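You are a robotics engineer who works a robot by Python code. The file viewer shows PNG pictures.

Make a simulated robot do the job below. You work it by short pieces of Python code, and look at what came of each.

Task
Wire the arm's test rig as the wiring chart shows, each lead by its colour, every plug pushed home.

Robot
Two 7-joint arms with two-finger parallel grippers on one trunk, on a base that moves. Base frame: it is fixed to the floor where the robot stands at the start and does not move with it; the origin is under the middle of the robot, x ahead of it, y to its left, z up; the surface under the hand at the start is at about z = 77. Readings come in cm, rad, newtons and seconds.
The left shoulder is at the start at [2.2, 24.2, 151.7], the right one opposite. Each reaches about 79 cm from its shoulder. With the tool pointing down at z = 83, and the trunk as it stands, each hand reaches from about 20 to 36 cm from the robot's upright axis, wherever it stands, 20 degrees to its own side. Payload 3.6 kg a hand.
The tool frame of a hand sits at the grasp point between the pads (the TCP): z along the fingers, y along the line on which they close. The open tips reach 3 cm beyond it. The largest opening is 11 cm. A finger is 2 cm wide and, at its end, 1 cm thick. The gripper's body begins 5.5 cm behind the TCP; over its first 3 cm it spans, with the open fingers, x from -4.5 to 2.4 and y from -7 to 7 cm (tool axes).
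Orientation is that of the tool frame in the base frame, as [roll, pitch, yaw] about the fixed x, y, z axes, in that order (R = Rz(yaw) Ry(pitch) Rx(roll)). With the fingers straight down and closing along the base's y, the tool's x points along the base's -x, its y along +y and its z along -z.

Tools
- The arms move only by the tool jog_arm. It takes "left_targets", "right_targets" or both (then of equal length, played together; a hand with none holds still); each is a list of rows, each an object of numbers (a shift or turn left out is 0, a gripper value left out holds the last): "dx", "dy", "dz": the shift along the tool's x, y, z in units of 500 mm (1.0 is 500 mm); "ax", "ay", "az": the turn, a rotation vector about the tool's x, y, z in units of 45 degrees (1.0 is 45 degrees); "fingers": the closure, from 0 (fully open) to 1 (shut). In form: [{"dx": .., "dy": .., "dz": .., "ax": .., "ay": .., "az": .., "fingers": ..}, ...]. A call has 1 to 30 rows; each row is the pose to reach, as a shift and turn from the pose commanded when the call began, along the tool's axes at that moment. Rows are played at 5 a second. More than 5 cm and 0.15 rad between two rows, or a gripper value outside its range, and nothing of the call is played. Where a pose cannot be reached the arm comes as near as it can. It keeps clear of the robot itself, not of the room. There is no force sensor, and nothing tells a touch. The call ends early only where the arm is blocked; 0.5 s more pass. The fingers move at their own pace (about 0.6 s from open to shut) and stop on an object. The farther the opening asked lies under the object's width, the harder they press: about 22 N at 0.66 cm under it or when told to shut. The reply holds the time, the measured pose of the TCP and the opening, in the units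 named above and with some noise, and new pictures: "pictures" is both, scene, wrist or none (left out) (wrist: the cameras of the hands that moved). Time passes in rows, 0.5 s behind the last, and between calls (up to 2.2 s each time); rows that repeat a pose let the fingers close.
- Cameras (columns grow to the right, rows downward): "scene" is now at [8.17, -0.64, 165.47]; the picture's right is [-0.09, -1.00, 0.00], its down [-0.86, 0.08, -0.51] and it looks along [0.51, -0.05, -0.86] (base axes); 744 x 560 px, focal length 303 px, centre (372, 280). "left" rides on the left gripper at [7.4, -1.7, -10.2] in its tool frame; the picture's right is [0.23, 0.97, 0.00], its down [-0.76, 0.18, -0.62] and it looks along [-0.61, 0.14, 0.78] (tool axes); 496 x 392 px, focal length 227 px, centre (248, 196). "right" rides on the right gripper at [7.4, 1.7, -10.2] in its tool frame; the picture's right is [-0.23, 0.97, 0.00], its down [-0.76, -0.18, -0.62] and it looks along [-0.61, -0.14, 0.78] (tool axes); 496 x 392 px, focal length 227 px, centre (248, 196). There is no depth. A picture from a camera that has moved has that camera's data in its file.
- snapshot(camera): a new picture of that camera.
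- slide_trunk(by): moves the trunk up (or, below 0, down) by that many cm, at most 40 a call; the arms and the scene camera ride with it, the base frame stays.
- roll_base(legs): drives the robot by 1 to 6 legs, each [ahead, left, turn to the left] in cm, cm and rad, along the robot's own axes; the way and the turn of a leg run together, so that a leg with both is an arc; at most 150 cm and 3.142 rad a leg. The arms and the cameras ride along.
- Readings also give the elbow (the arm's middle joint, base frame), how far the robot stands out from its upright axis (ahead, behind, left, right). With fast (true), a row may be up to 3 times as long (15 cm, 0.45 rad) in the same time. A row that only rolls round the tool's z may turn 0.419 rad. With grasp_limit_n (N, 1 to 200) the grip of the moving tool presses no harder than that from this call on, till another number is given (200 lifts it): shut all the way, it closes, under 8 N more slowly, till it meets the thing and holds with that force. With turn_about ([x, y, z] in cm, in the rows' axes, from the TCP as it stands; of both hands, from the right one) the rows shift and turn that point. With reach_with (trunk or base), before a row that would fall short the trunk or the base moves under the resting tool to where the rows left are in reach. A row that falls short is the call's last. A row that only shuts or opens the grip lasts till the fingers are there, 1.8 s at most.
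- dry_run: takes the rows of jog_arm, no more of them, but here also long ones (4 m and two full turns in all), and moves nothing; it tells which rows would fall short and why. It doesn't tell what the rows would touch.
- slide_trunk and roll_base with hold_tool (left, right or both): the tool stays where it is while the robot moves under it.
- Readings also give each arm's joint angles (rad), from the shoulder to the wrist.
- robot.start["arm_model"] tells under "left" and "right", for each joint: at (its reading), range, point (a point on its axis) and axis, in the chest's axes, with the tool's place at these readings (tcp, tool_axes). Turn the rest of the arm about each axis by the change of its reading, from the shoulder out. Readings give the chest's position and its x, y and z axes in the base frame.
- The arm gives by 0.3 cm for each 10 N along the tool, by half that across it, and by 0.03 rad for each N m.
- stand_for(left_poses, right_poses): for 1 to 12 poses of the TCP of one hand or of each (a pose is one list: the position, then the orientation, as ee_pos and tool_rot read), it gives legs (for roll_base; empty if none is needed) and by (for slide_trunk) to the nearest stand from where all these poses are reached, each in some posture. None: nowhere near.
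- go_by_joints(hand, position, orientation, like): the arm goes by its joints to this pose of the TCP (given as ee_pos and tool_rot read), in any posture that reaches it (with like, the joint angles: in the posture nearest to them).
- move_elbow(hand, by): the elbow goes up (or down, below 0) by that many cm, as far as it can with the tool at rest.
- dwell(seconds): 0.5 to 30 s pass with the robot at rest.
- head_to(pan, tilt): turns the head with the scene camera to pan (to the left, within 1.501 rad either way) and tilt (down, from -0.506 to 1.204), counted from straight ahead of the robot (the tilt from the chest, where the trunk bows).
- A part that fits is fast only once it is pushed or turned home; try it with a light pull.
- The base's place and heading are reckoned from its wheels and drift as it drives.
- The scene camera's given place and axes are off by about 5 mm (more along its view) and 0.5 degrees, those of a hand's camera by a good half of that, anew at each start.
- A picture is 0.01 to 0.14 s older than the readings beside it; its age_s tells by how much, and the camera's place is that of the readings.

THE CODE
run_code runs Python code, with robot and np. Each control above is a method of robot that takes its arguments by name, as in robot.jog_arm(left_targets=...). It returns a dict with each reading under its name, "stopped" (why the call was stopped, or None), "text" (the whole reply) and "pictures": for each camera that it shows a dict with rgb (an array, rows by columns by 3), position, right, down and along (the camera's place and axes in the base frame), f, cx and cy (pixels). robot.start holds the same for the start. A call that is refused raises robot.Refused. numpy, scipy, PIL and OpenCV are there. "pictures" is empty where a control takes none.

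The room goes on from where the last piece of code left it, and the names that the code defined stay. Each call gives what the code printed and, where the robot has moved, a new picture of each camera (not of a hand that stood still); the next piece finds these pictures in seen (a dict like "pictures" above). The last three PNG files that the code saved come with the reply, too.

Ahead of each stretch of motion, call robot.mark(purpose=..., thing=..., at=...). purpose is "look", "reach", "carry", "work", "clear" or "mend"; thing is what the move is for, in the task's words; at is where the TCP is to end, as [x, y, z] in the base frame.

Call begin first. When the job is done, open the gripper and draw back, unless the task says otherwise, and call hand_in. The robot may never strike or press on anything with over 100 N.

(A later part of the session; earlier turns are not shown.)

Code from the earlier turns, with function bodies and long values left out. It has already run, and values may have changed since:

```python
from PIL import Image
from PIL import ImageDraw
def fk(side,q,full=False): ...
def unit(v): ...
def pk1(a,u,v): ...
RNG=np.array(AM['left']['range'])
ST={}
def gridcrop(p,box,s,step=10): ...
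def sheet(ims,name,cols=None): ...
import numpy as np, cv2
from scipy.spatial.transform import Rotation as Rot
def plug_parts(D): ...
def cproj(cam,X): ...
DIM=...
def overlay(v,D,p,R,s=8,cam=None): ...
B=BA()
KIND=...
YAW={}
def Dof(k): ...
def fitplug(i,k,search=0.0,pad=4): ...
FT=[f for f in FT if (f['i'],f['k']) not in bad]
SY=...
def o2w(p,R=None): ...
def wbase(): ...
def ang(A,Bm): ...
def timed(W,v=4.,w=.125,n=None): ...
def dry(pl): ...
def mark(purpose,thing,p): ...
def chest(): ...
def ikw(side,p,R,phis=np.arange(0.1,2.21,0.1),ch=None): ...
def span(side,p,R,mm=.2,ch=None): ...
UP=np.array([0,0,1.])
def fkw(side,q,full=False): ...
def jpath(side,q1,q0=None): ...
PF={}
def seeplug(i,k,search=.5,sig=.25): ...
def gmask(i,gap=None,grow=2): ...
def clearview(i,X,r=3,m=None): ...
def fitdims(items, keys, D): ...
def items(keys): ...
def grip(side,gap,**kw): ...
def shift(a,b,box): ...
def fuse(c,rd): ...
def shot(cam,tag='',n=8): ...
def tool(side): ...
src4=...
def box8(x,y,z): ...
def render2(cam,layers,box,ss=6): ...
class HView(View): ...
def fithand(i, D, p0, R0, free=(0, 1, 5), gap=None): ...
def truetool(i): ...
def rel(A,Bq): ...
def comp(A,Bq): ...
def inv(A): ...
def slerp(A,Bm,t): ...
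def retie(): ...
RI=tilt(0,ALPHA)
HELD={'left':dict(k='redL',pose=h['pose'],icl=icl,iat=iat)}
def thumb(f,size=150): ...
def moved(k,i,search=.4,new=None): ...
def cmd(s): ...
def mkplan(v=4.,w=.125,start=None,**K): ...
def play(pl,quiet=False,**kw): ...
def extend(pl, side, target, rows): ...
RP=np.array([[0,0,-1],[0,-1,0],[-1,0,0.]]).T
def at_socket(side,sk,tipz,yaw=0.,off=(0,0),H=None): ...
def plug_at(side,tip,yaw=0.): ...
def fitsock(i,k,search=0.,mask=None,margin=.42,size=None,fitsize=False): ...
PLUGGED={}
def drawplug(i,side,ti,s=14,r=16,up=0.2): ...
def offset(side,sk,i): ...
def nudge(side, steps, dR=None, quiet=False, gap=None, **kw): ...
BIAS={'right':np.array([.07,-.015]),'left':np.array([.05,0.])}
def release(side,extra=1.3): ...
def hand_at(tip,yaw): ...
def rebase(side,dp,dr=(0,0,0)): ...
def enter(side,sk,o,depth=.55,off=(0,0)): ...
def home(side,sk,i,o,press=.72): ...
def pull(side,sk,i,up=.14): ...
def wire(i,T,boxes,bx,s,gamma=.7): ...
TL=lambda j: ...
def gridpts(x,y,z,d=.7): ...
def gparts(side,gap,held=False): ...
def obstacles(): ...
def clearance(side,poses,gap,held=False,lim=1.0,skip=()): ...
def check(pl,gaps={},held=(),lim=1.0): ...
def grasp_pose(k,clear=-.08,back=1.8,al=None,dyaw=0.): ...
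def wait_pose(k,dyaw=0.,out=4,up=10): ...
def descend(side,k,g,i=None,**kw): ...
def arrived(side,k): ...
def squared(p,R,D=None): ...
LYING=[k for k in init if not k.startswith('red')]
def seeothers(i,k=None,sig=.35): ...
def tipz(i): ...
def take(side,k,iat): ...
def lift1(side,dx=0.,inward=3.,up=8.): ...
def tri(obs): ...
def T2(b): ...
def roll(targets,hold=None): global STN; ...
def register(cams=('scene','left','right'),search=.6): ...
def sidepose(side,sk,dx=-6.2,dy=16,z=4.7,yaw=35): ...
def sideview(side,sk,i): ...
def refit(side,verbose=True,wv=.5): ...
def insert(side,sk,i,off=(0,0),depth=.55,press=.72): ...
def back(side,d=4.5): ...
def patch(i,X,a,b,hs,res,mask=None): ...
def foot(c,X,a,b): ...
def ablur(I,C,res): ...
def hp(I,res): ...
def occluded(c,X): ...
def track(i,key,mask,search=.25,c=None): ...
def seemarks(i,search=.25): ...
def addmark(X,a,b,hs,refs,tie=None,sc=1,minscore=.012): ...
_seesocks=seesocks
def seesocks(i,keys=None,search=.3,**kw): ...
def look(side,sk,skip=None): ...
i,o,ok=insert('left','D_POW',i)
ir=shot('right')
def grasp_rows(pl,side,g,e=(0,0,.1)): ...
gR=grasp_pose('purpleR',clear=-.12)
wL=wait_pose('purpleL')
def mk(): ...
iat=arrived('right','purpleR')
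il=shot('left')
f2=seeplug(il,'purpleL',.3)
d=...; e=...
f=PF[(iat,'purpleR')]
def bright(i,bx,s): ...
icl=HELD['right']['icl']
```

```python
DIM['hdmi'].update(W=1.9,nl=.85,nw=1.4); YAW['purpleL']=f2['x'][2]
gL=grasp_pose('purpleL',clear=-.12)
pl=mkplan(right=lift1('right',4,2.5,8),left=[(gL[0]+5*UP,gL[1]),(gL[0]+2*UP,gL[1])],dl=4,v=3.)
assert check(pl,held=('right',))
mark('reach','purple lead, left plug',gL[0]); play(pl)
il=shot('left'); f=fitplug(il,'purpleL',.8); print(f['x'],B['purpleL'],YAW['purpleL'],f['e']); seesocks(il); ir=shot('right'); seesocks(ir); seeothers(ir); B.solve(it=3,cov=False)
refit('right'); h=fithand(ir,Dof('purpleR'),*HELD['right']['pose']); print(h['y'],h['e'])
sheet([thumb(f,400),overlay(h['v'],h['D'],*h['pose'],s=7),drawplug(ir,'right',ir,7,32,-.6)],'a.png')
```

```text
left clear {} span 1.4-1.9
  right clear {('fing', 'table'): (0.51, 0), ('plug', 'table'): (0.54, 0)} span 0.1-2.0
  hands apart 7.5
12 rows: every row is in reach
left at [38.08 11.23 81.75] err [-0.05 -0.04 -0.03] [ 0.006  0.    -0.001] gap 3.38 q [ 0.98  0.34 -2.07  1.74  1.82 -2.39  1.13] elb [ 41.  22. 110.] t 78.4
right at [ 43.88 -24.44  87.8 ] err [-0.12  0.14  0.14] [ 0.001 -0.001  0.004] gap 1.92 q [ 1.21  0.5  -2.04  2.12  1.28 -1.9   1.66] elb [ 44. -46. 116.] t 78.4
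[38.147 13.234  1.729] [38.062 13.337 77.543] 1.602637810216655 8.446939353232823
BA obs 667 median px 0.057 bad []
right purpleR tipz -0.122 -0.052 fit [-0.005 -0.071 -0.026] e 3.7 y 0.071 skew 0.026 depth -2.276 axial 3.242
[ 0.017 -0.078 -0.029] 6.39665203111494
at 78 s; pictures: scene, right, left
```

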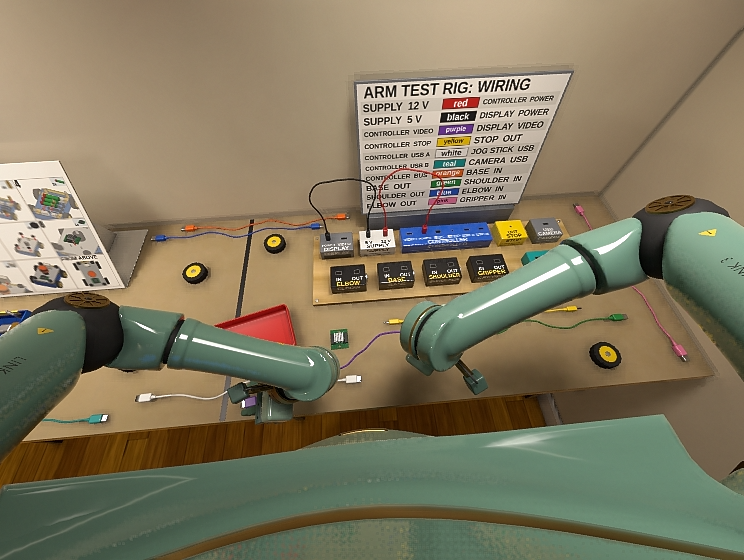

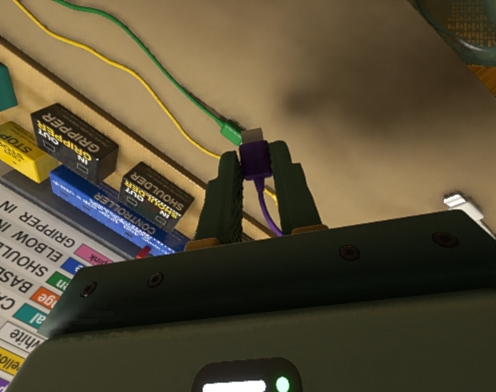

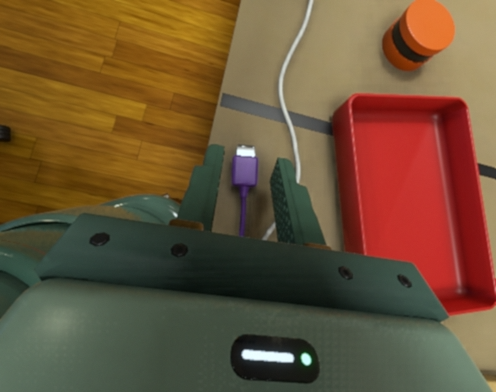

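```python
def sheet(ims,name,cols=None):
    cols=cols or len(ims); rows=[ims[i:i+cols] for i in range(0,len(ims),cols)]; W=max(sum(i.width for i in r) for r in rows); Hs=[max(i.height for i in r) for r in rows]
    S=Image.new('RGB',(W,sum(Hs))); y=0
    for r,hh in zip(rows,Hs):
        x=0
        for i in r: S.paste(i,(x,y)); x+=i.width
        y+=hh
    s=min(1,1900/max(S.size))
    if s<1: S=S.resize((int(S.width*s),int(S.height*s)),Image.LANCZOS)
    S.save(name)
ims=[overlay(h['v'],h['D'],*h['pose'],s=7),drawplug(ir,'right',ir,7,32,-.6)]
def relocate(k,i,search=.8):
    n=moved(k,i,search)
    if k in LYING: LYING.remove(k)
    B.solve(it=2,cov=False,verbose=False); return n
k=relocate('purpleL',il); gL=grasp_pose(k,clear=-.15); print(span('left',*gL))
iat=descend('left',k,gL,il); ims.append(take('left',k,iat)); sheet(ims,'a.png')
```

```text
1.3-1.9
62 purpleL2 fit-pred [ 0.04 -0.01] yaw 1.732 e 9.2
tip over table -0.001 true-cmd [-0.02  0.    0.07] plug in tool [0.62 0.01 3.88]
left gap 1.91 t 80.1
left purpleL2 tipz -0.001 0.001 fit [ 0.049 -0.04  -0.02 ] e 5.9 y 0.065 skew 0.02 depth -2.3 axial 3.254
at 80 s; pictures: scene, left, a.png
```

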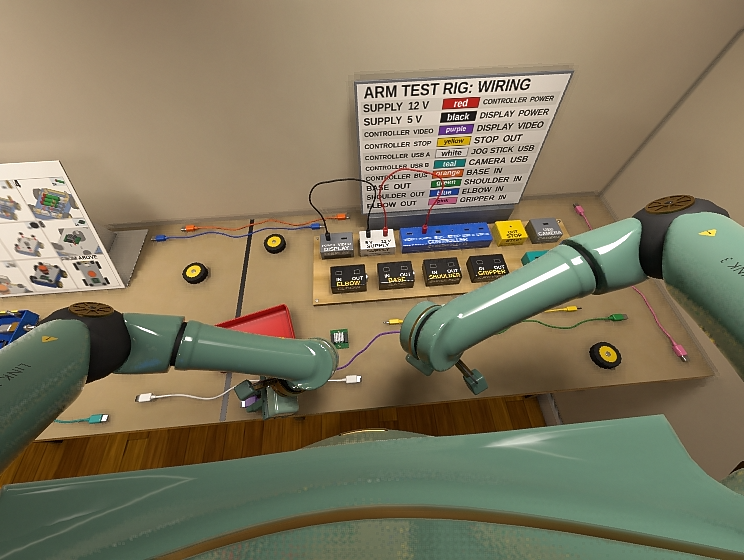

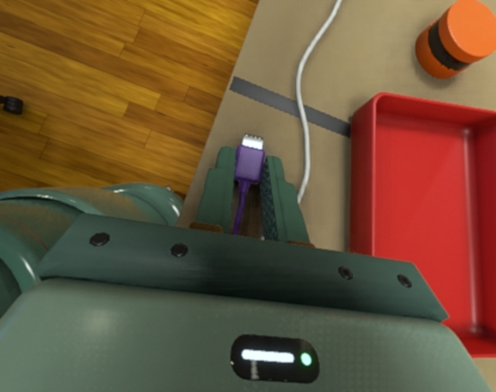

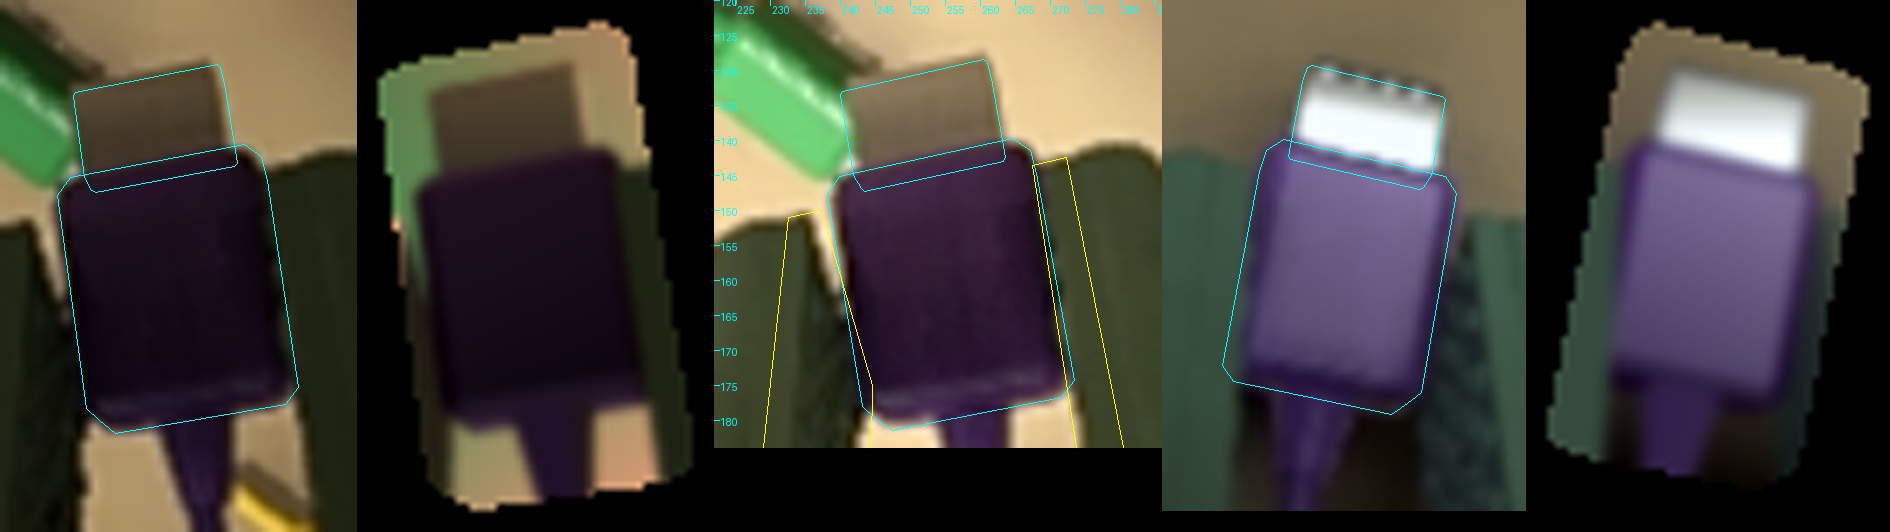

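```python
exec(src4.replace("g=(gap or D['W'])/2;","g=(gap or D['W'])/2+.08;").replace("def squared(","def squared_old("))
refit('left'); refit('right')
hov=at_socket('right','C_VID',1.0,off=BIAS['right']); wL=plug_at('left',*sidepose('left','C_VID')); c=cmd('left'); cr=cmd('right')
pl=mkplan(right=[(hov[0]+[-14,0,5],slerp(cr[1],hov[1],.7)),(hov[0]+[-5,0,2.5],hov[1]),(hov[0]+[-.3,0,1.3],hov[1]),hov],left=[(c[0]+[.2,-.2,3],c[1]),(np.array([46,4,90.]),slerp(c[1],wL[1],.45)),wL],dr=6)
assert check(pl,held=('left','right'))
mark('carry','purple lead to CONTROLLER VIDEO',hov[0]); play(pl)
i,o,R=look('right','C_VID',skip=()); j=sideview('right','C_VID',i)
```

```text
left purpleL2 tipz -0.001 0.001 fit [ 0.054 -0.042 -0.027] e 5.9 y 0.067 skew 0.027 depth -2.3 axial 3.259
right purpleR tipz -0.122 -0.052 fit [-0.008 -0.083 -0.038] e 3.9 y 0.083 skew 0.038 depth -2.277 axial 3.24
  left clear {('fing', 'table'): (0.77, 0), ('plug', 'table'): (0.78, 0)} span 0.1-2.2
  right clear {('plug', 'boxC'): (1.0, 18)} span 0.1-2.2
  hands apart 7.4
19 rows: every row is in reach
left at [67.15 -7.43 90.66] err [ 0.01  0.01 -0.02] [ 0.004 -0.002 -0.002] gap 1.88 q [ 0.85  0.39 -1.29  1.52  0.66 -0.92  0.88] elb [ 40.  23. 109.] t 84.3
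right at [ 73.06 -24.7   87.11] err [0.03 0.06 0.16] [ 0.002 -0.001  0.   ] gap 1.94 q [ 1.13  0.44 -1.75  1.31  0.53 -0.99  1.83] elb [ 44. -45. 115.] t 84.3
64 tip-socket [0.049 0.077 1.077] axis [0.    0.001] yaw 0.002 n 5 19 res [0.04 0.34] cmd-true [ 0.021 -0.077 -0.082]
side n 19 px per cm in X [6.  3.1] now [0.047 0.076 1.077]
at 84 s; pictures: scene, right, left, a.png
```

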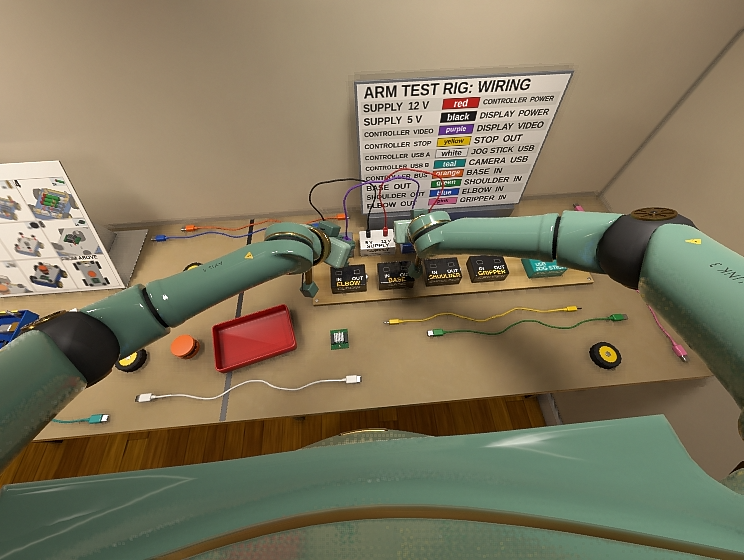

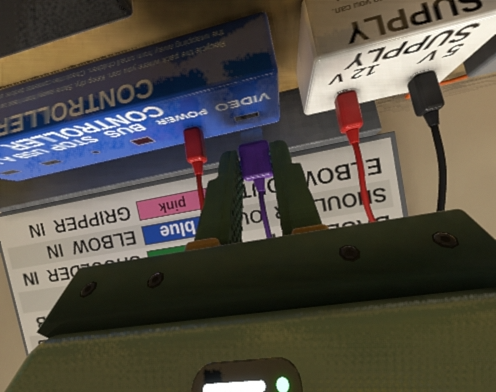

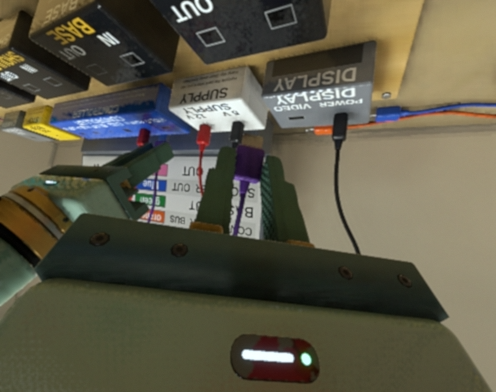

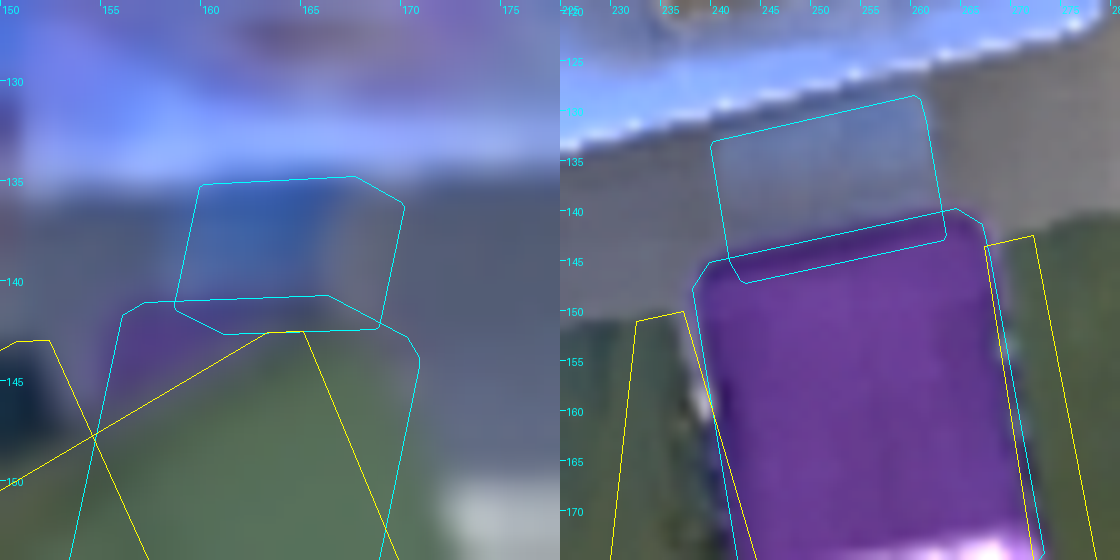

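```python
mark('work','purple lead into CONTROLLER VIDEO',at_socket('right','C_VID',-.85)[0])
i,o,ok=insert('right','C_VID',i)
```

```text
66 tip-socket [ 0.07  -0.009 -0.22 ] axis [0.008 0.002] yaw 0.003 n 4 17 res [0.05 0.21] cmd-true [ 0.122 -0.074 -0.391]
67 tip-socket [ 0.074 -0.052 -0.855] axis [0.011 0.001] yaw 0.003 n 5 18 res [0.06 0.15] cmd-true [ 0.235 -0.033 -0.761]
68 tip-socket [ 0.065 -0.048 -0.855] axis [0.005 0.001] yaw 0.003 n 5 18 res [0.05 0.08] cmd-true [-0.015 -0.029  0.047]
HOME
at 88 s; pictures: scene, right, a.png
```

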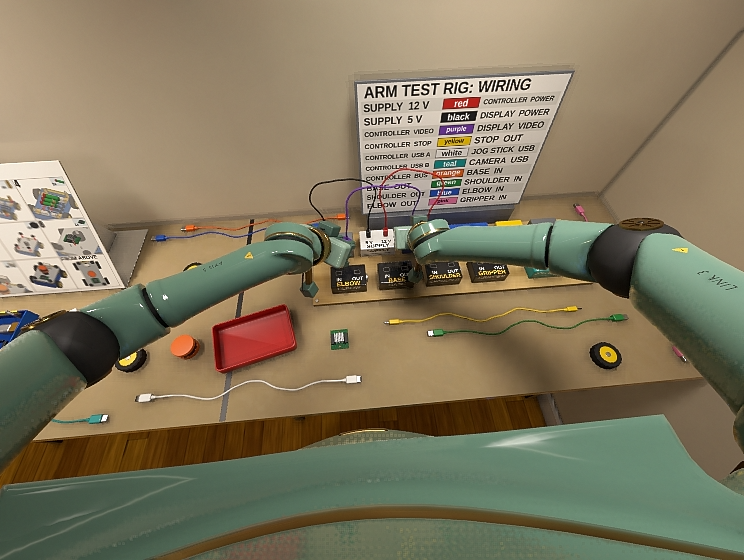

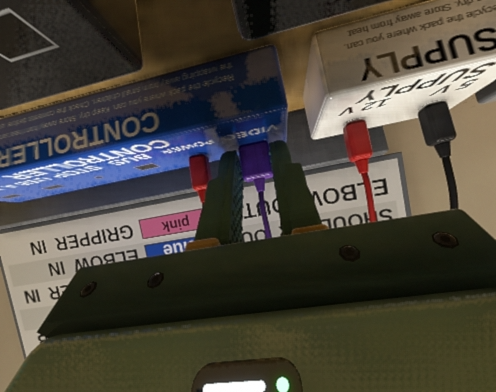

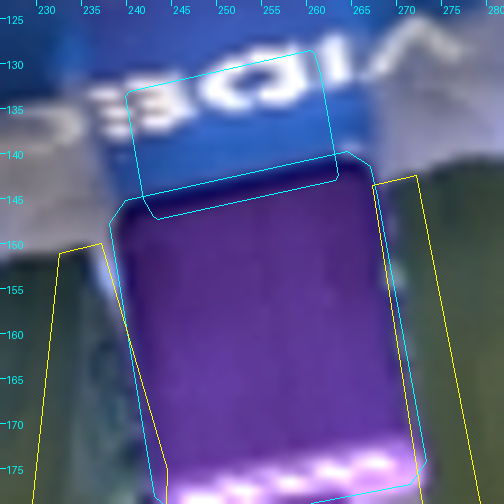

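```python
def seated(i,sk,s=9,fit=True):
    c=B.cam(i); D=DIM[KIND[PLUGGED[sk]]]; p=B[sk].copy(); txt=''
    u,v=cproj(c,p+[0,0,1.2]).astype(int); pxcm=c['f']/((p-c['p'])@c['R'][:,2]); r=int(2.2*pxcm); s=320/(2*r); bx=(u-r,v-r,u+r,v+r)
    im=np.array(gridcrop(np.clip(255*(c['rgb']/255.)**.7,0,255).astype(np.uint8),bx,s,1000))
    for V,_ in plug_parts(D)[1:3]: cv2.polylines(im,[cv2.convexHull(np.round((cproj(c,V@RP.T+p)-bx[:2])*s-.5).astype(np.int32))],True,(0,255,255),1)
    I=Image.fromarray(im); ImageDraw.Draw(I).text((2,2),f'{i} {sk}',fill=(255,255,255)); return I
sheet([seated(68,k) for k in('C_POW','S_12','S_5')]+[seated(64,k) for k in('C_POW','S_12','S_5')]+[seated(65,'D_POW'),seated(36,'C_POW'),seated(55,'S_5'),seated(51,'S_12')],'a.png',5)
```

```text
at 88 s; pictures: a.png
```

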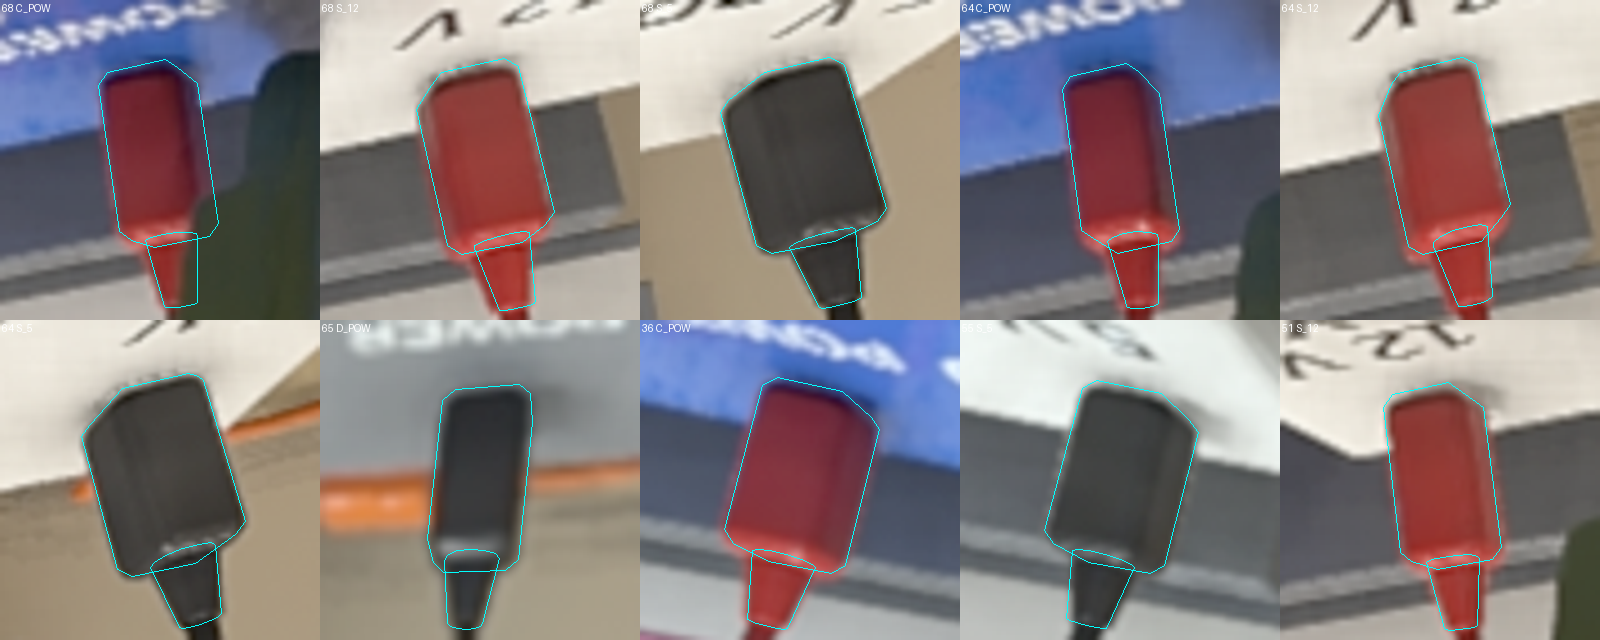

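```python
for k in('yellowL','yellowR'): YAW[k]=float(np.median([f['x'][2] for f in FT+list(PF.values()) if f['k']==k and f['e']<9 and f['pxcm']>3.5])); print(k,B[k],YAW[k])
DY=-37.5-wbase()[1]
w=wait_pose('yellowR'); wR=(w[0]-[0,DY,0],w[1]); hov=at_socket('left','D_VID',1.0,off=BIAS['left'])
def mk():
    pl=mkplan(right=[back('right'),wR],left=[(hov[0]+[-2.5,0,2.2],slerp(cmd('left')[1],hov[1],.9)),(hov[0]+[-.2,0,1.],hov[1]),hov],dl=4,v=3.5); pl['right']['gaps'][6:]=[2.6]*(len(pl['right']['gaps'])-6); return pl
assert check(mk(),{'right':2.8},held=('left',))
mark('clear','purple lead in CONTROLLER VIDEO',wR[0]); release('right',.9)
mark('carry','purple lead to DISPLAY VIDEO',hov[0]); play(mk())
i,o,R=look('left','D_VID',skip=()); drawplug(i,'left',i,9,28,-.2).save('a.png')
```

```text
yellowL [ 52.943 -18.056  77.559] 1.561386787915154
yellowR [ 52.337 -60.56   77.572] -1.5859094008234669
  left clear {('plug', 'boxD'): (0.99, 17)} span 0.2-2.2
  right clear {('fing', 'plugC_POW'): (0.71, 0), ('fing', 'plugC_VID'): (0.36, 0)} span 0.7-2.1
  hands apart 8.8
18 rows: every row is in reach
gap 2.76
left at [73.1  -7.76 86.8 ] err [-0.    0.05 -0.17] [ 0.007  0.002 -0.006] gap 1.88 q [ 0.78  0.02 -1.1   1.02  0.25 -1.14  1.44] elb [ 40.  12. 107.] t 92.6
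right at [ 52.06 -34.42  89.95] err [-0.25  0.18  0.13] [0.001 0.001 0.003] gap 2.55 q [ 1.52  0.68 -2.16  1.88  1.6  -1.46  0.22] elb [ 44. -52. 125.] t 92.6
69 tip-socket [0.032 0.077 0.811] axis [-0.002  0.007] yaw -0.006 n 1 12 res [0.07 0.66] cmd-true [ 0.047 -0.051  0.177]
at 93 s; pictures: scene, right, left, a.png
```

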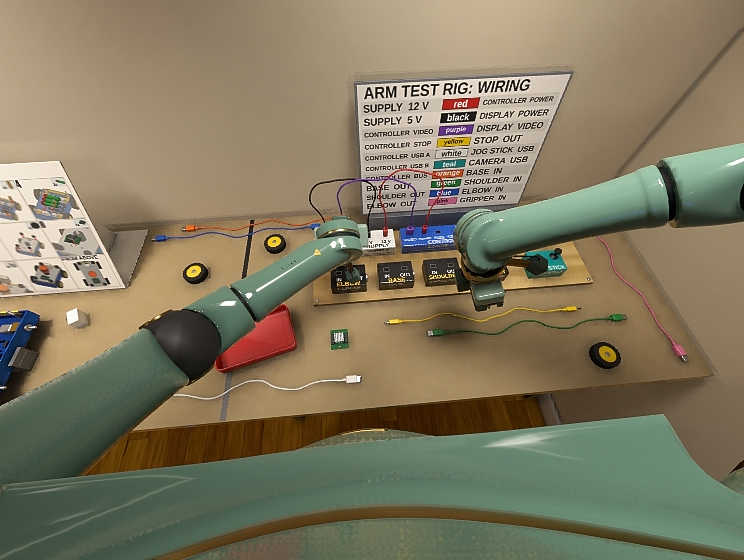

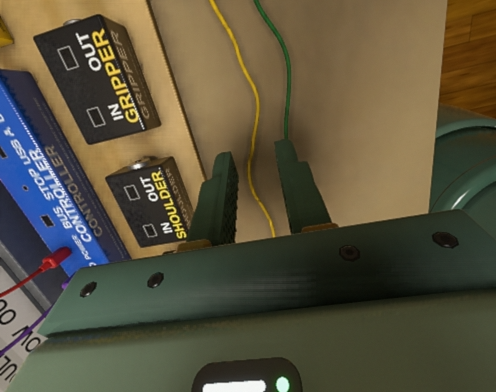

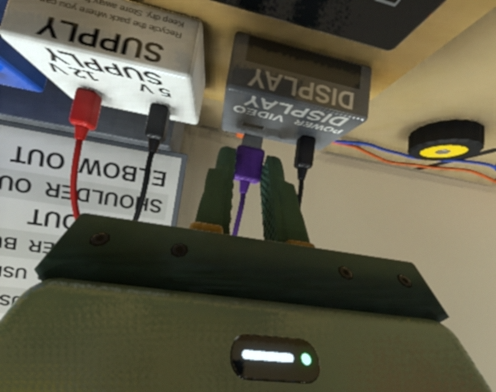

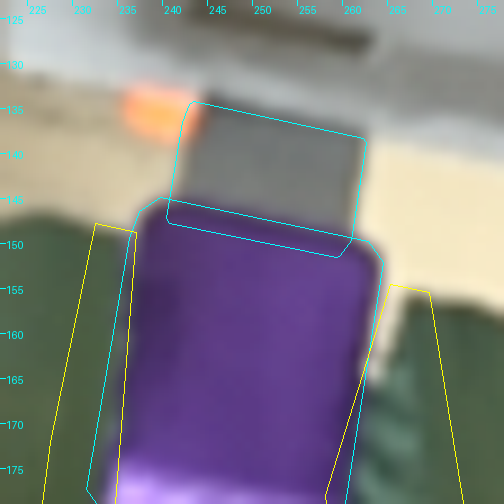

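```python
mark('work','purple lead into DISPLAY VIDEO',at_socket('left','D_VID',-.85)[0])
i,o,ok=insert('left','D_VID',i,off=(0,-.02),depth=.6)
```

```text
70 tip-socket [ 0.143 -0.047 -0.248] axis [0.004 0.011] yaw -0.002 n 1 10 res [0.03 0.1 ] cmd-true [ 0.087  0.01  -0.161]
71 tip-socket [ 0.191 -0.036 -0.813] axis [0.008 0.006] yaw 0.0 n 1 10 res [0.08 0.17] cmd-true [ 0.219 -0.016 -0.541]
72 tip-socket [ 0.174 -0.028 -0.815] axis [-0.008  0.003] yaw -0.003 n 1 11 res [0.08 0.14] cmd-true [-0.02  -0.05   0.277]
HOME
at 96 s; pictures: scene, left, a.png
```

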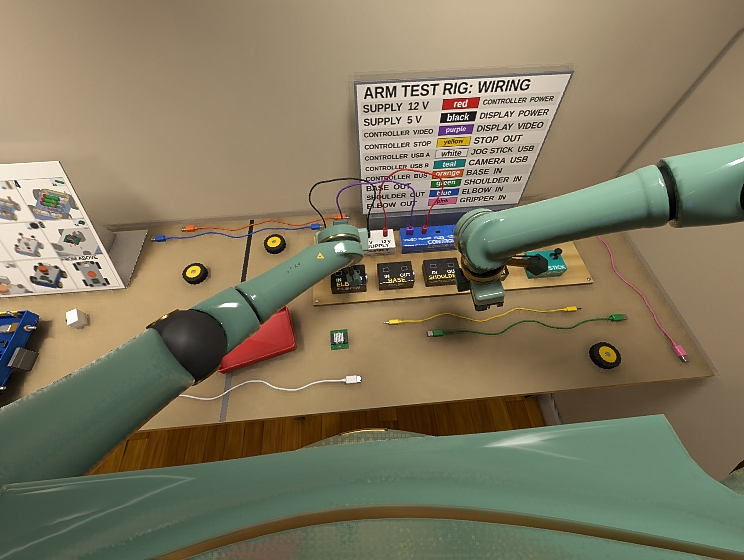

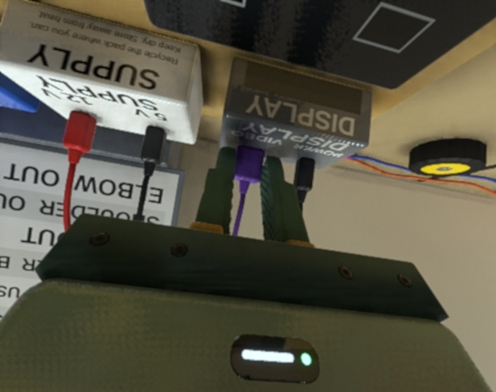

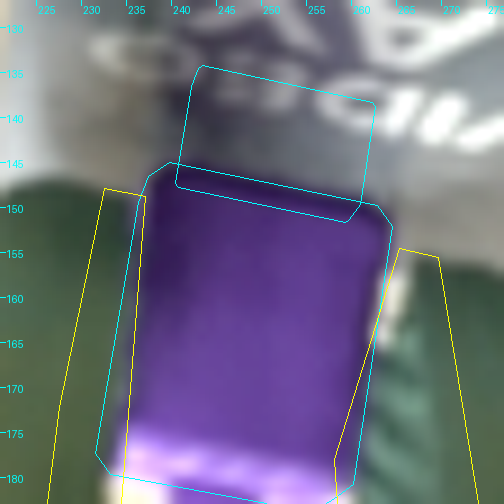

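```python
def simik(side,poses,q=None,ch=None):
    c,C=ch or chest(); q=np.array(ST[side+'_joint angles'],float) if q is None else np.array(q,float); out=[]
    for p,R in poses:
        for it in range(6):
            P_,Q,pts,ax=fk(side,q,True); e=np.r_[(C.T@(p-c)-P_)/100,Rot.from_matrix(C.T@R@Q.T).as_rotvec()*.3]
            if np.abs(e).max()<2e-4: break
            J=np.vstack([np.cross(ax,P_-pts).T/100,ax.T*.3]); q=q+J.T@np.linalg.solve(J@J.T+1e-5*np.eye(6),e)
        out.append((q.copy(),C@pts[3]+c,C@pts[5]+c,np.min(np.minimum(q-RNG[:,0],RNG[:,1]-q))))
    return out
def swivel(side,q=None):
    q=np.array(ST[side+'_joint angles']) if q is None else q; pts=fk(side,q,True)[2]; n=unit(pts[5]-pts[1]); d=np.array([0,0,-1.]); return pk1(n,d,pts[3]-pts[1])*(1 if side=='left' else -1)
_check=check
def check(pl,gaps={},held=(),lim=1.0):
    ok=_check(pl,gaps,held,lim)
    for s,o in pl.items():
        S_=simik(s,o['poses']); E=np.array([v[1] for v in S_]); print('  ',s,'elbow end',E[-1].round(0),'Y range',E[:,1].min().round(0),E[:,1].max().round(0),'zmin',E[:,2].min().round(0),'margin',round(min(v[3] for v in S_),2),'phi',round(swivel(s,S_[-1][0]),2))
        if E[:,1].min()<-76.5: print('ELBOW NEAR WALL'); ok=False
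    return ok
print(swivel('left'),swivel('right'),ST['stands out'])
NB=np.array([16.5,-31.5]); D_=np.r_[NB-wbase()[:2],0]; c0,C0=chest(); ch=(c0+D_,C0)
gR=grasp_pose('yellowR'); gL=grasp_pose('yellowL',dyaw=-.1); c=cmd('right'); c=(c[0]+D_,c[1])
path=timed([c,(gR[0]+4.5*UP,gR[1]),gR]); l1=[(gR[0]+[0,0,3],gR[1]),(gR[0]+[0,2.5,8],slerp(gR[1],RI,.5))]; path+=timed([gR]+l1)
ins=(B['STOP']+[-2.2,0,3.6],RI); path+=timed([l1[-1],ins])
for dq in (None,1.0,.7):
    q0=None if dq is None else [v for v in ikw('right',*cmd('right')) if abs(v[0]-dq)<.01][0][2]
    S_=simik('right',path,q0,ch); print(dq,[(int(v[1][1]),int(v[1][2]),round(v[3],1)) for v in S_[::3]])
print(span('left',*gL,ch=ch),span('left',B['C_STOP']+[-2.2,0,3.3],RI,ch=ch),clearance('left',[gL],2.4),clearance('right',[gR],2.4))
```

```text
0.8155777816821077 1.9646390034352903 [62.0, 30.7, 30.4, 49.5]
None [(-73, 124, np.float64(0.4)), (-67, 122, np.float64(0.3)), (-61, 117, np.float64(0.2)), (-63, 119, np.float64(0.2)), (-67, 121, np.float64(0.2)), (-70, 123, np.float64(0.3)), (-74, 123, np.float64(0.3)), (-74, 122, np.float64(0.4)), (-74, 120, np.float64(0.5)), (-72, 117, np.float64(0.6)), (-70, 115, np.float64(0.7))]
1.0 [(-72, 107, np.float64(0.5)), (-70, 106, np.float64(0.2)), (-66, 104, np.float64(0.3)), (-67, 104, np.float64(0.2)), (-70, 105, np.float64(0.3)), (-72, 105, np.float64(0.6)), (-74, 106, np.float64(0.5)), (-74, 106, np.float64(0.5)), (-72, 105, np.float64(0.7)), (-69, 104, np.float64(0.9)), (-66, 103, np.float64(0.8))]
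0.7 [(-68, 103, np.float64(0.2)), (-66, 102, np.float64(0.0)), (-65, 102, np.float64(0.3)), (-65, 102, np.float64(0.1)), (-67, 102, np.float64(0.3)), (-70, 103, np.float64(0.5)), (-72, 103, np.float64(0.5)), (-71, 103, np.float64(0.5)), (-70, 103, np.float64(0.7)), (-67, 102, np.float64(0.8)), (-64, 102, np.float64(0.7))]
0.1-2.0 0.6-1.8 {('fing', 'table'): (-0.04, 0)} {('fing', 'table'): (-0.04, 0)}
at 96 s; pictures: none, as the robot has not moved
```

```python
w=wait_pose('yellowL',-.1); wL=(w[0]-D_,w[1])
def mk():
    pl=mkplan(left=[back('left'),wL]); pl['left']['gaps'][6:]=[2.5]*(len(pl['left']['gaps'])-6); return pl
assert check(mk(),{'left':2.8})
mark('clear','purple lead in DISPLAY VIDEO',wL[0]); release('left',.9); play(mk())
mark('reach','yellow lead',gR[0]); roll([(*NB,0)]); ids=register(); print(ST['stands out'],o2w(ST['right_elbow']))
for s,j in zip(('left','right'),ids[1:]): T=truetool(j); print(s,T[0]-cmd(s)[0],Rot.from_matrix(T[1]@cmd(s)[1].T).as_rotvec())
f2=seeplug(ids[1],'yellowL',.3); f=seeplug(ids[2],'yellowR',.3)
sheet([thumb(f2,300),thumb(f,300)],'a.png')
```

```text
left clear {('fing', 'plugD_VID'): (0.34, 0)} span 0.8-2.1
  hands apart 12.1
19 rows: every row is in reach
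   left elbow end [ 39.  28. 111.] Y range 12.0 28.0 zmin 105.0 margin 0.42 phi 1.2
gap 2.79
left at [50.44  5.74 89.8 ] err [-0.1  -0.02 -0.02] [ 0.004 -0.001 -0.002] gap 2.51 q [ 0.91  0.53 -1.41  1.87  1.6  -2.22  0.4 ] elb [ 40.  28. 111.] t 100.7
legs [[2.2, -21.89, -0.0]] base [ 16.145 -31.19   -0.018] t 103.1
st [-0.242 -0.08   0.129] [0.059 0.083 0.001] base [ 16.097 -31.211  -0.015] [(73, 11, np.float64(0.03)), (74, 18, np.float64(0.06)), (75, 8, np.float64(0.04))]
[43.7, 29.6, 43.9, 49.5] [ 45.484 -73.5   125.32 ]
left [0.221 0.375 0.047] [0.003 0.    0.008]
right [0.343 0.569 0.111] [0.001 0.001 0.009]
74 yellowL fit-pred [-0.   -0.09] yaw 1.56 e 3.7
75 yellowR fit-pred [-0.01 -0.02] yaw -1.584 e 3.3
at 103 s; pictures: scene, right, left, a.png
```

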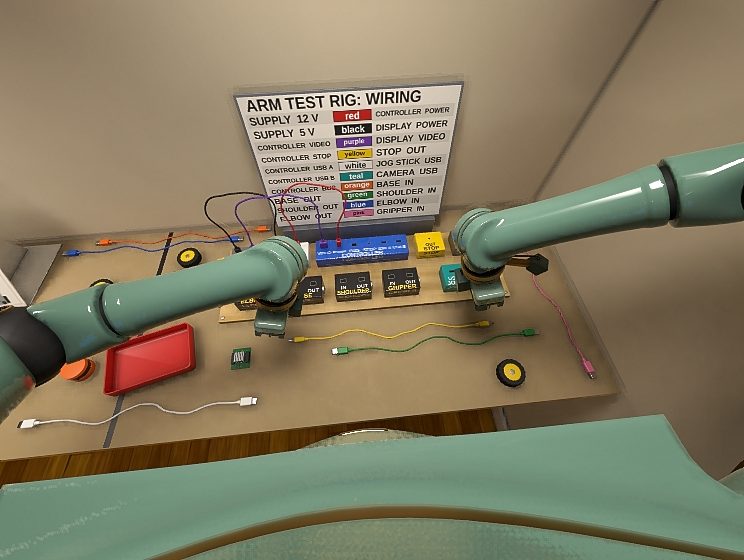

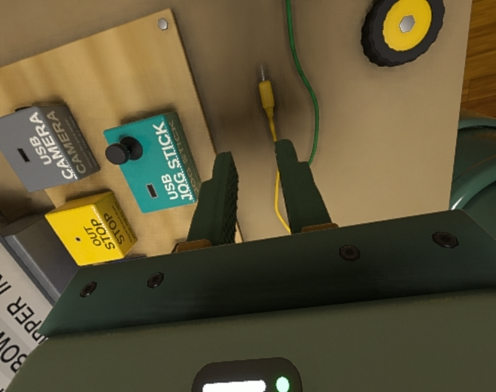

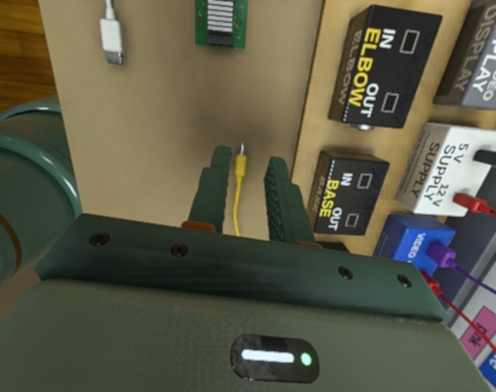

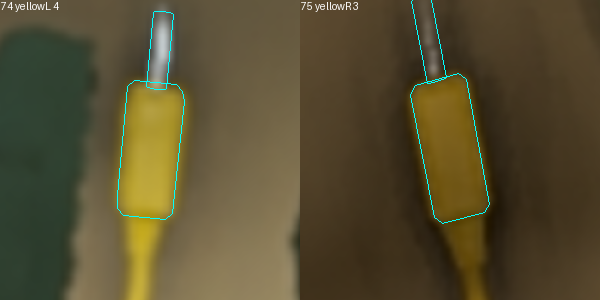

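```python
TYP={'right':np.array([-.08,.08,.12]),'left':np.array([0,0,-.03])}
def resync(ids):
    for s,j in zip(('left','right'),ids):
        T=truetool(j); rebase(s,T[0]-cmd(s)[0]-TYP[s],Rot.from_matrix(T[1]@cmd(s)[1].T).as_rotvec()-[.002,0,0])
resync(ids[1:]); B.solve(it=2,cov=False)
YAW['yellowR']=f['x'][2]; YAW['yellowL']=f2['x'][2]; gR=grasp_pose('yellowR',clear=-.15)
pl=mkplan(right=[(gR[0]+5*UP,gR[1]),(gR[0]+2*UP,gR[1])],gr=2.4,v=3.); assert check(pl)
mark('reach','yellow lead, right plug',gR[0]); play(pl)
ir=shot('right'); f=seeplug(ir,'yellowR',.4); seesocks(ir,search=.4); seeothers(ir,'yellowR'); B.solve(it=3,cov=False); print(truetool(ir)[0]-cmd('right')[0])
d,e=fitdims(items([(ir,'yellowR'),(75,'yellowR'),(74,'yellowL')]),['L','W','nl','nw','r','rd'],DIM['jack']); print({k:float(v) for k,v in d.items()},e)
overlay(f['v'],f['D'],*f['pose'],s=8).save('a.png')
```

```text
BA obs 842 median px 0.056 bad []
  right clear {} span 0.1-2.1
  hands apart 15.0
8 rows: every row is in reach
   right elbow end [ 49. -62. 118.] Y range -73.0 -62.0 zmin 118.0 margin 0.17 phi 2.17
right at [ 52.27 -58.49  81.81] err [-0.08  0.01  0.05] [0.002 0.002 0.   ] gap 2.47 q [ 1.23  0.36 -2.21  1.49  1.66 -1.94  0.54] elb [ 47. -65. 116.] t 105.1
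76 yellowR fit-pred [0.03 0.02] yaw -1.594 e 6.6
BA obs 844 median px 0.056 bad []
[-0.094  0.003  0.042]
{'L': 2.369, 'W': 1.056, 'nl': 1.143, 'nw': 0.073, 'r': 0.283, 'rd': 0.878} 4.517430266998569
at 105 s; pictures: scene, right, a.png
```

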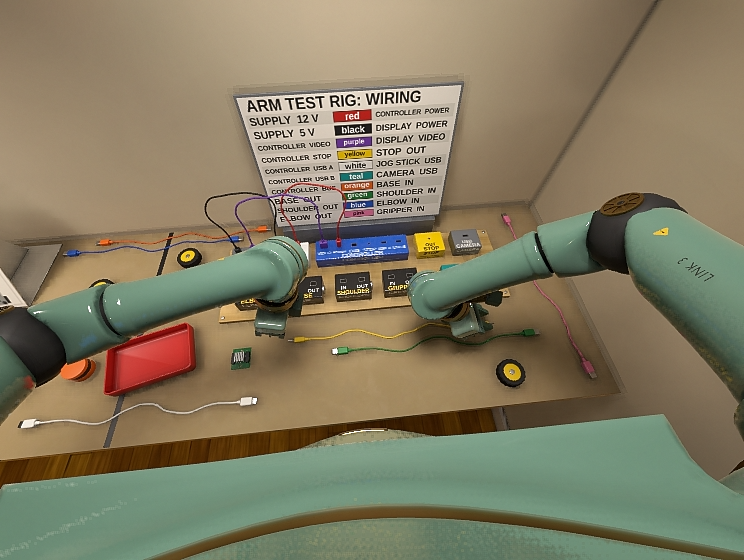

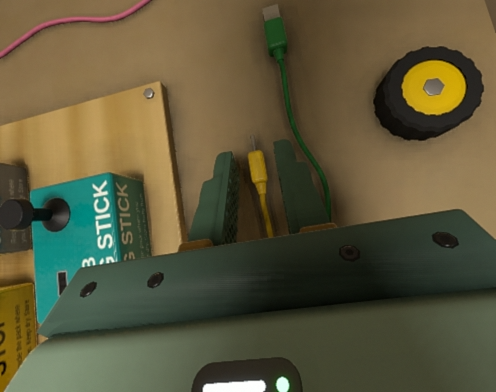

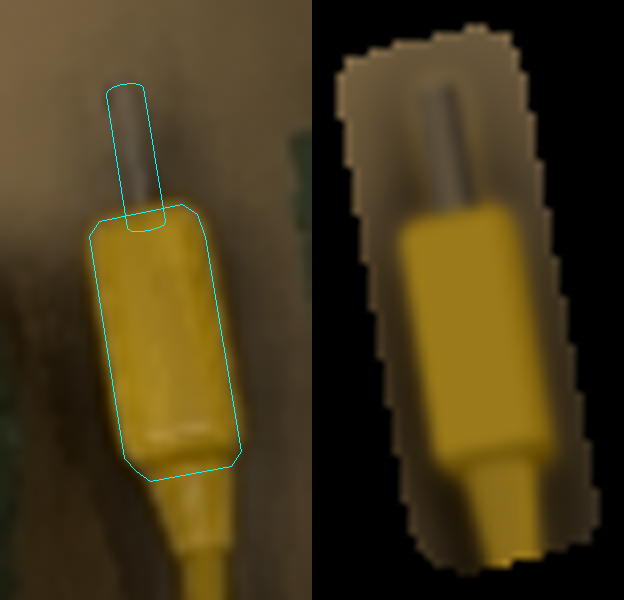

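```python
DIM['jack'].update(L=2.3,nl=1.35,r=.24,rd=.72)
iat=descend('right','yellowR',gR,ir); im=take('right','yellowR',iat)
assert .9<ST['right_finger_gap']<1.15
gL=grasp_pose('yellowL',dyaw=-.1,clear=-.15)
pl=mkplan(right=lift1('right',0,2.5,8),left=[(gL[0]+5*UP,gL[1]),(gL[0]+2*UP,gL[1])],dl=4,v=3.)
assert check(pl,held=('right',))
mark('reach','yellow lead, left plug',gL[0]); play(pl)
il=shot('left'); seesocks(il); B.solve(it=3,cov=False); f=fitplug(il,'yellowL',.8); print(f['x'],B['yellowL'],YAW['yellowL'],f['e'])
sheet([im,thumb(f,400)],'a.png')
```

```text
77 yellowR fit-pred [-0.09 -0.01] yaw -1.583 e 4.7
tip over table 0.006 true-cmd [-0.08  0.07  0.15] plug in tool [0.71 0.02 3.94]
right gap 0.98 t 106.5
right yellowR tipz 0.006 -0.035 fit [0.054 0.018 0.008] e 4.9 y -0.018 skew -0.008 depth -2.27 axial 3.268
  left clear {} span 0.1-2.0
  right clear {('fing', 'table'): (0.55, 0), ('plug', 'table'): (0.57, 0)} span 0.1-2.0
  hands apart 7.5
12 rows: every row is in reach
   left elbow end [ 43.  -9. 108.] Y range -9.0 6.0 zmin 108.0 margin 0.3 phi 1.29
   right elbow end [ 42. -76. 120.] Y range -76.0 -64.0 zmin 115.0 margin 0.36 phi 1.8
left at [ 52.68 -20.09  81.58] err [-0.03  0.06 -0.17] [ 0.001  0.003 -0.003] gap 2.51 q [ 0.93  0.04 -1.8   1.19  1.66 -2.42  0.64] elb [ 44.  -9. 109.] t 109.4
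right at [ 52.38 -56.04  87.96] err [-0.06 -0.06  0.24] [0.001 0.001 0.   ] gap 0.98 q [ 1.28  0.79 -2.01  2.03  1.18 -1.58  1.22] elb [ 42. -76. 120.] t 109.4
BA obs 852 median px 0.056 bad []
[ 52.968 -18.138   1.579] [ 52.936 -18.094  77.565] 1.5598512683714802 5.7047502228416755
at 109 s; pictures: scene, right, left, a.png
```

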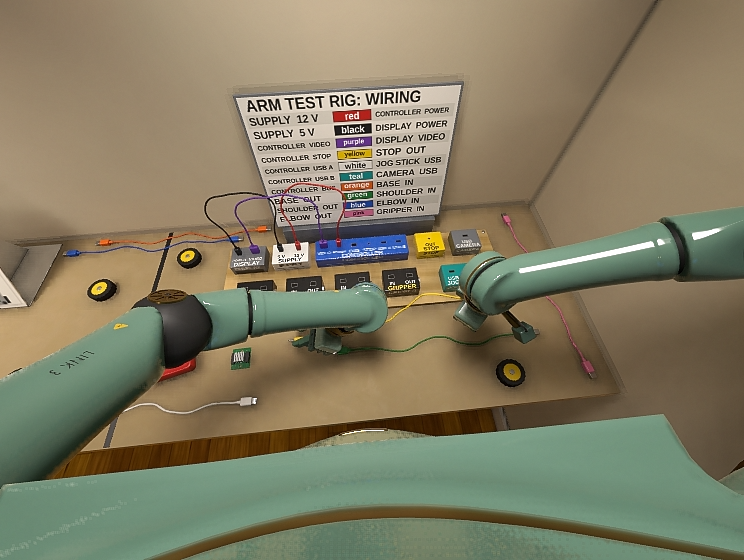

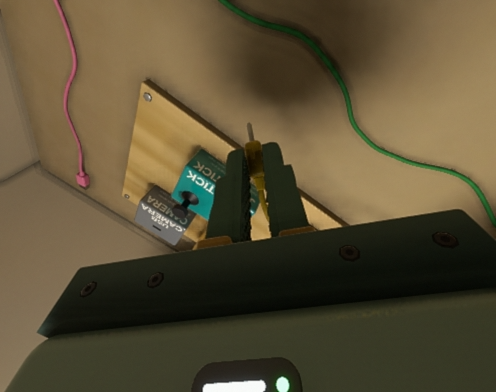

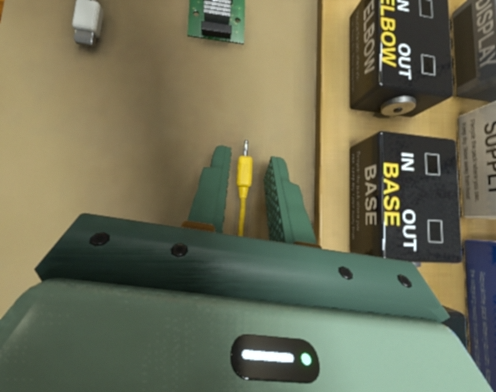

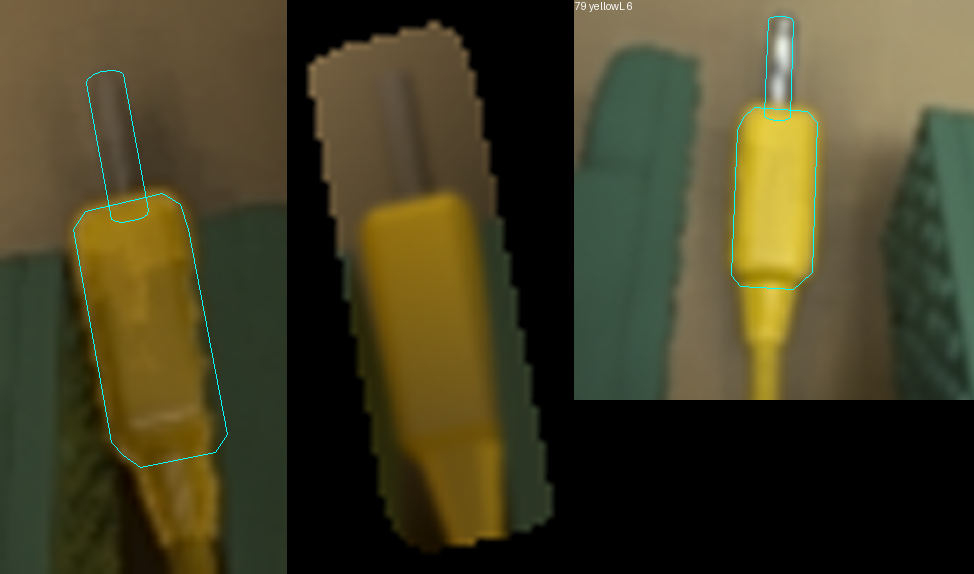

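```python
iat=descend('left','yellowL',gL,il); im=take('left','yellowL',iat); assert .9<ST['left_finger_gap']<1.15
def carry2(first,sk,via=None,side_kw={},hz=1.0):
    other='left' if first=='right' else 'right'; hov=at_socket(first,sk,hz,off=BIAS[first]); w=plug_at(other,*sidepose(other,sk,**side_kw)); W={}
    for s,t in((first,hov),(other,w)):
        c=cmd(s); W[s]=[]; sg=1 if s=='right' else -1
        if c[0][2]<83: W[s]+=[(c[0]+[0,.2*sg,3],c[1]),(np.r_[c[0][:2]*.7+t[0][:2]*.3,90.],slerp(c[1],t[1],.45))]; low=s
        if s==first: W[s]+=[(t[0]+[-5,0,2.6],slerp(c[1],t[1],.95)),(t[0]+[-.3,0,1.3],t[1])]
        W[s].append(t)
    d={'d'+s[0]:6 for s in W if cmd(s)[0][2]>=83} if min(cmd(s)[0][2] for s in W)<83 else {}
    return mkplan(**W,**d),hov
pl,hov=carry2('right','STOP'); assert check(pl,held=('left','right'))
mark('carry','yellow lead to STOP OUT',hov[0]); play(pl)
i,o,R=look('right','STOP',skip=()); j=sideview('right','STOP',i)
```

```text
80 yellowL fit-pred [ 0.14 -0.11] yaw 1.566 e 5.2
tip over table -0.009 true-cmd [ 0.04  0.06 -0.02] plug in tool [ 0.61 -0.13  3.86]
left gap 1.01 t 110.8
left yellowL tipz -0.01 0.021 fit [0.053 0.044 0.028] e 5.0 y -0.019 skew -0.028 depth -2.297 axial 3.2
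  left clear {('fing', 'table'): (0.97, 0), ('plug', 'table'): (0.97, 0)} span 0.1-2.2
  right clear {('plug', 'boxST'): (0.99, 17)} span 0.1-2.2
  hands apart 7.6
18 rows: every row is in reach
   left elbow end [ 41.  -2. 107.] Y range -10.0 0.0 zmin 107.0 margin 0.4 phi 0.95
   right elbow end [ 43. -71. 115.] Y range -76.0 -71.0 zmin 115.0 margin 0.49 phi 1.62
left at [ 67.11 -34.44  90.99] err [ 0.07 -0.06 -0.11] [ 0.002  0.004 -0.001] gap 1.0 q [ 0.77  0.26 -1.22  1.52  0.58 -1.06  0.94] elb [ 42.  -2. 107.] t 114.8
right at [ 73.04 -51.57  87.54] err [0.1  0.11 0.07] [0.005 0.001 0.002] gap 0.98 q [ 1.08  0.61 -1.68  1.47  0.48 -0.98  1.78] elb [ 43. -71. 115.] t 114.8
82 tip-socket [0.145 0.129 1.091] axis [-0.001  0.005] yaw 0.001 n 4 11 res [0.04 0.13] cmd-true [-0.073 -0.114 -0.103]
side n 24 px per cm in X [6.  3.2] now [0.142 0.13  1.093]
at 115 s; pictures: scene, right, left, a.png
```

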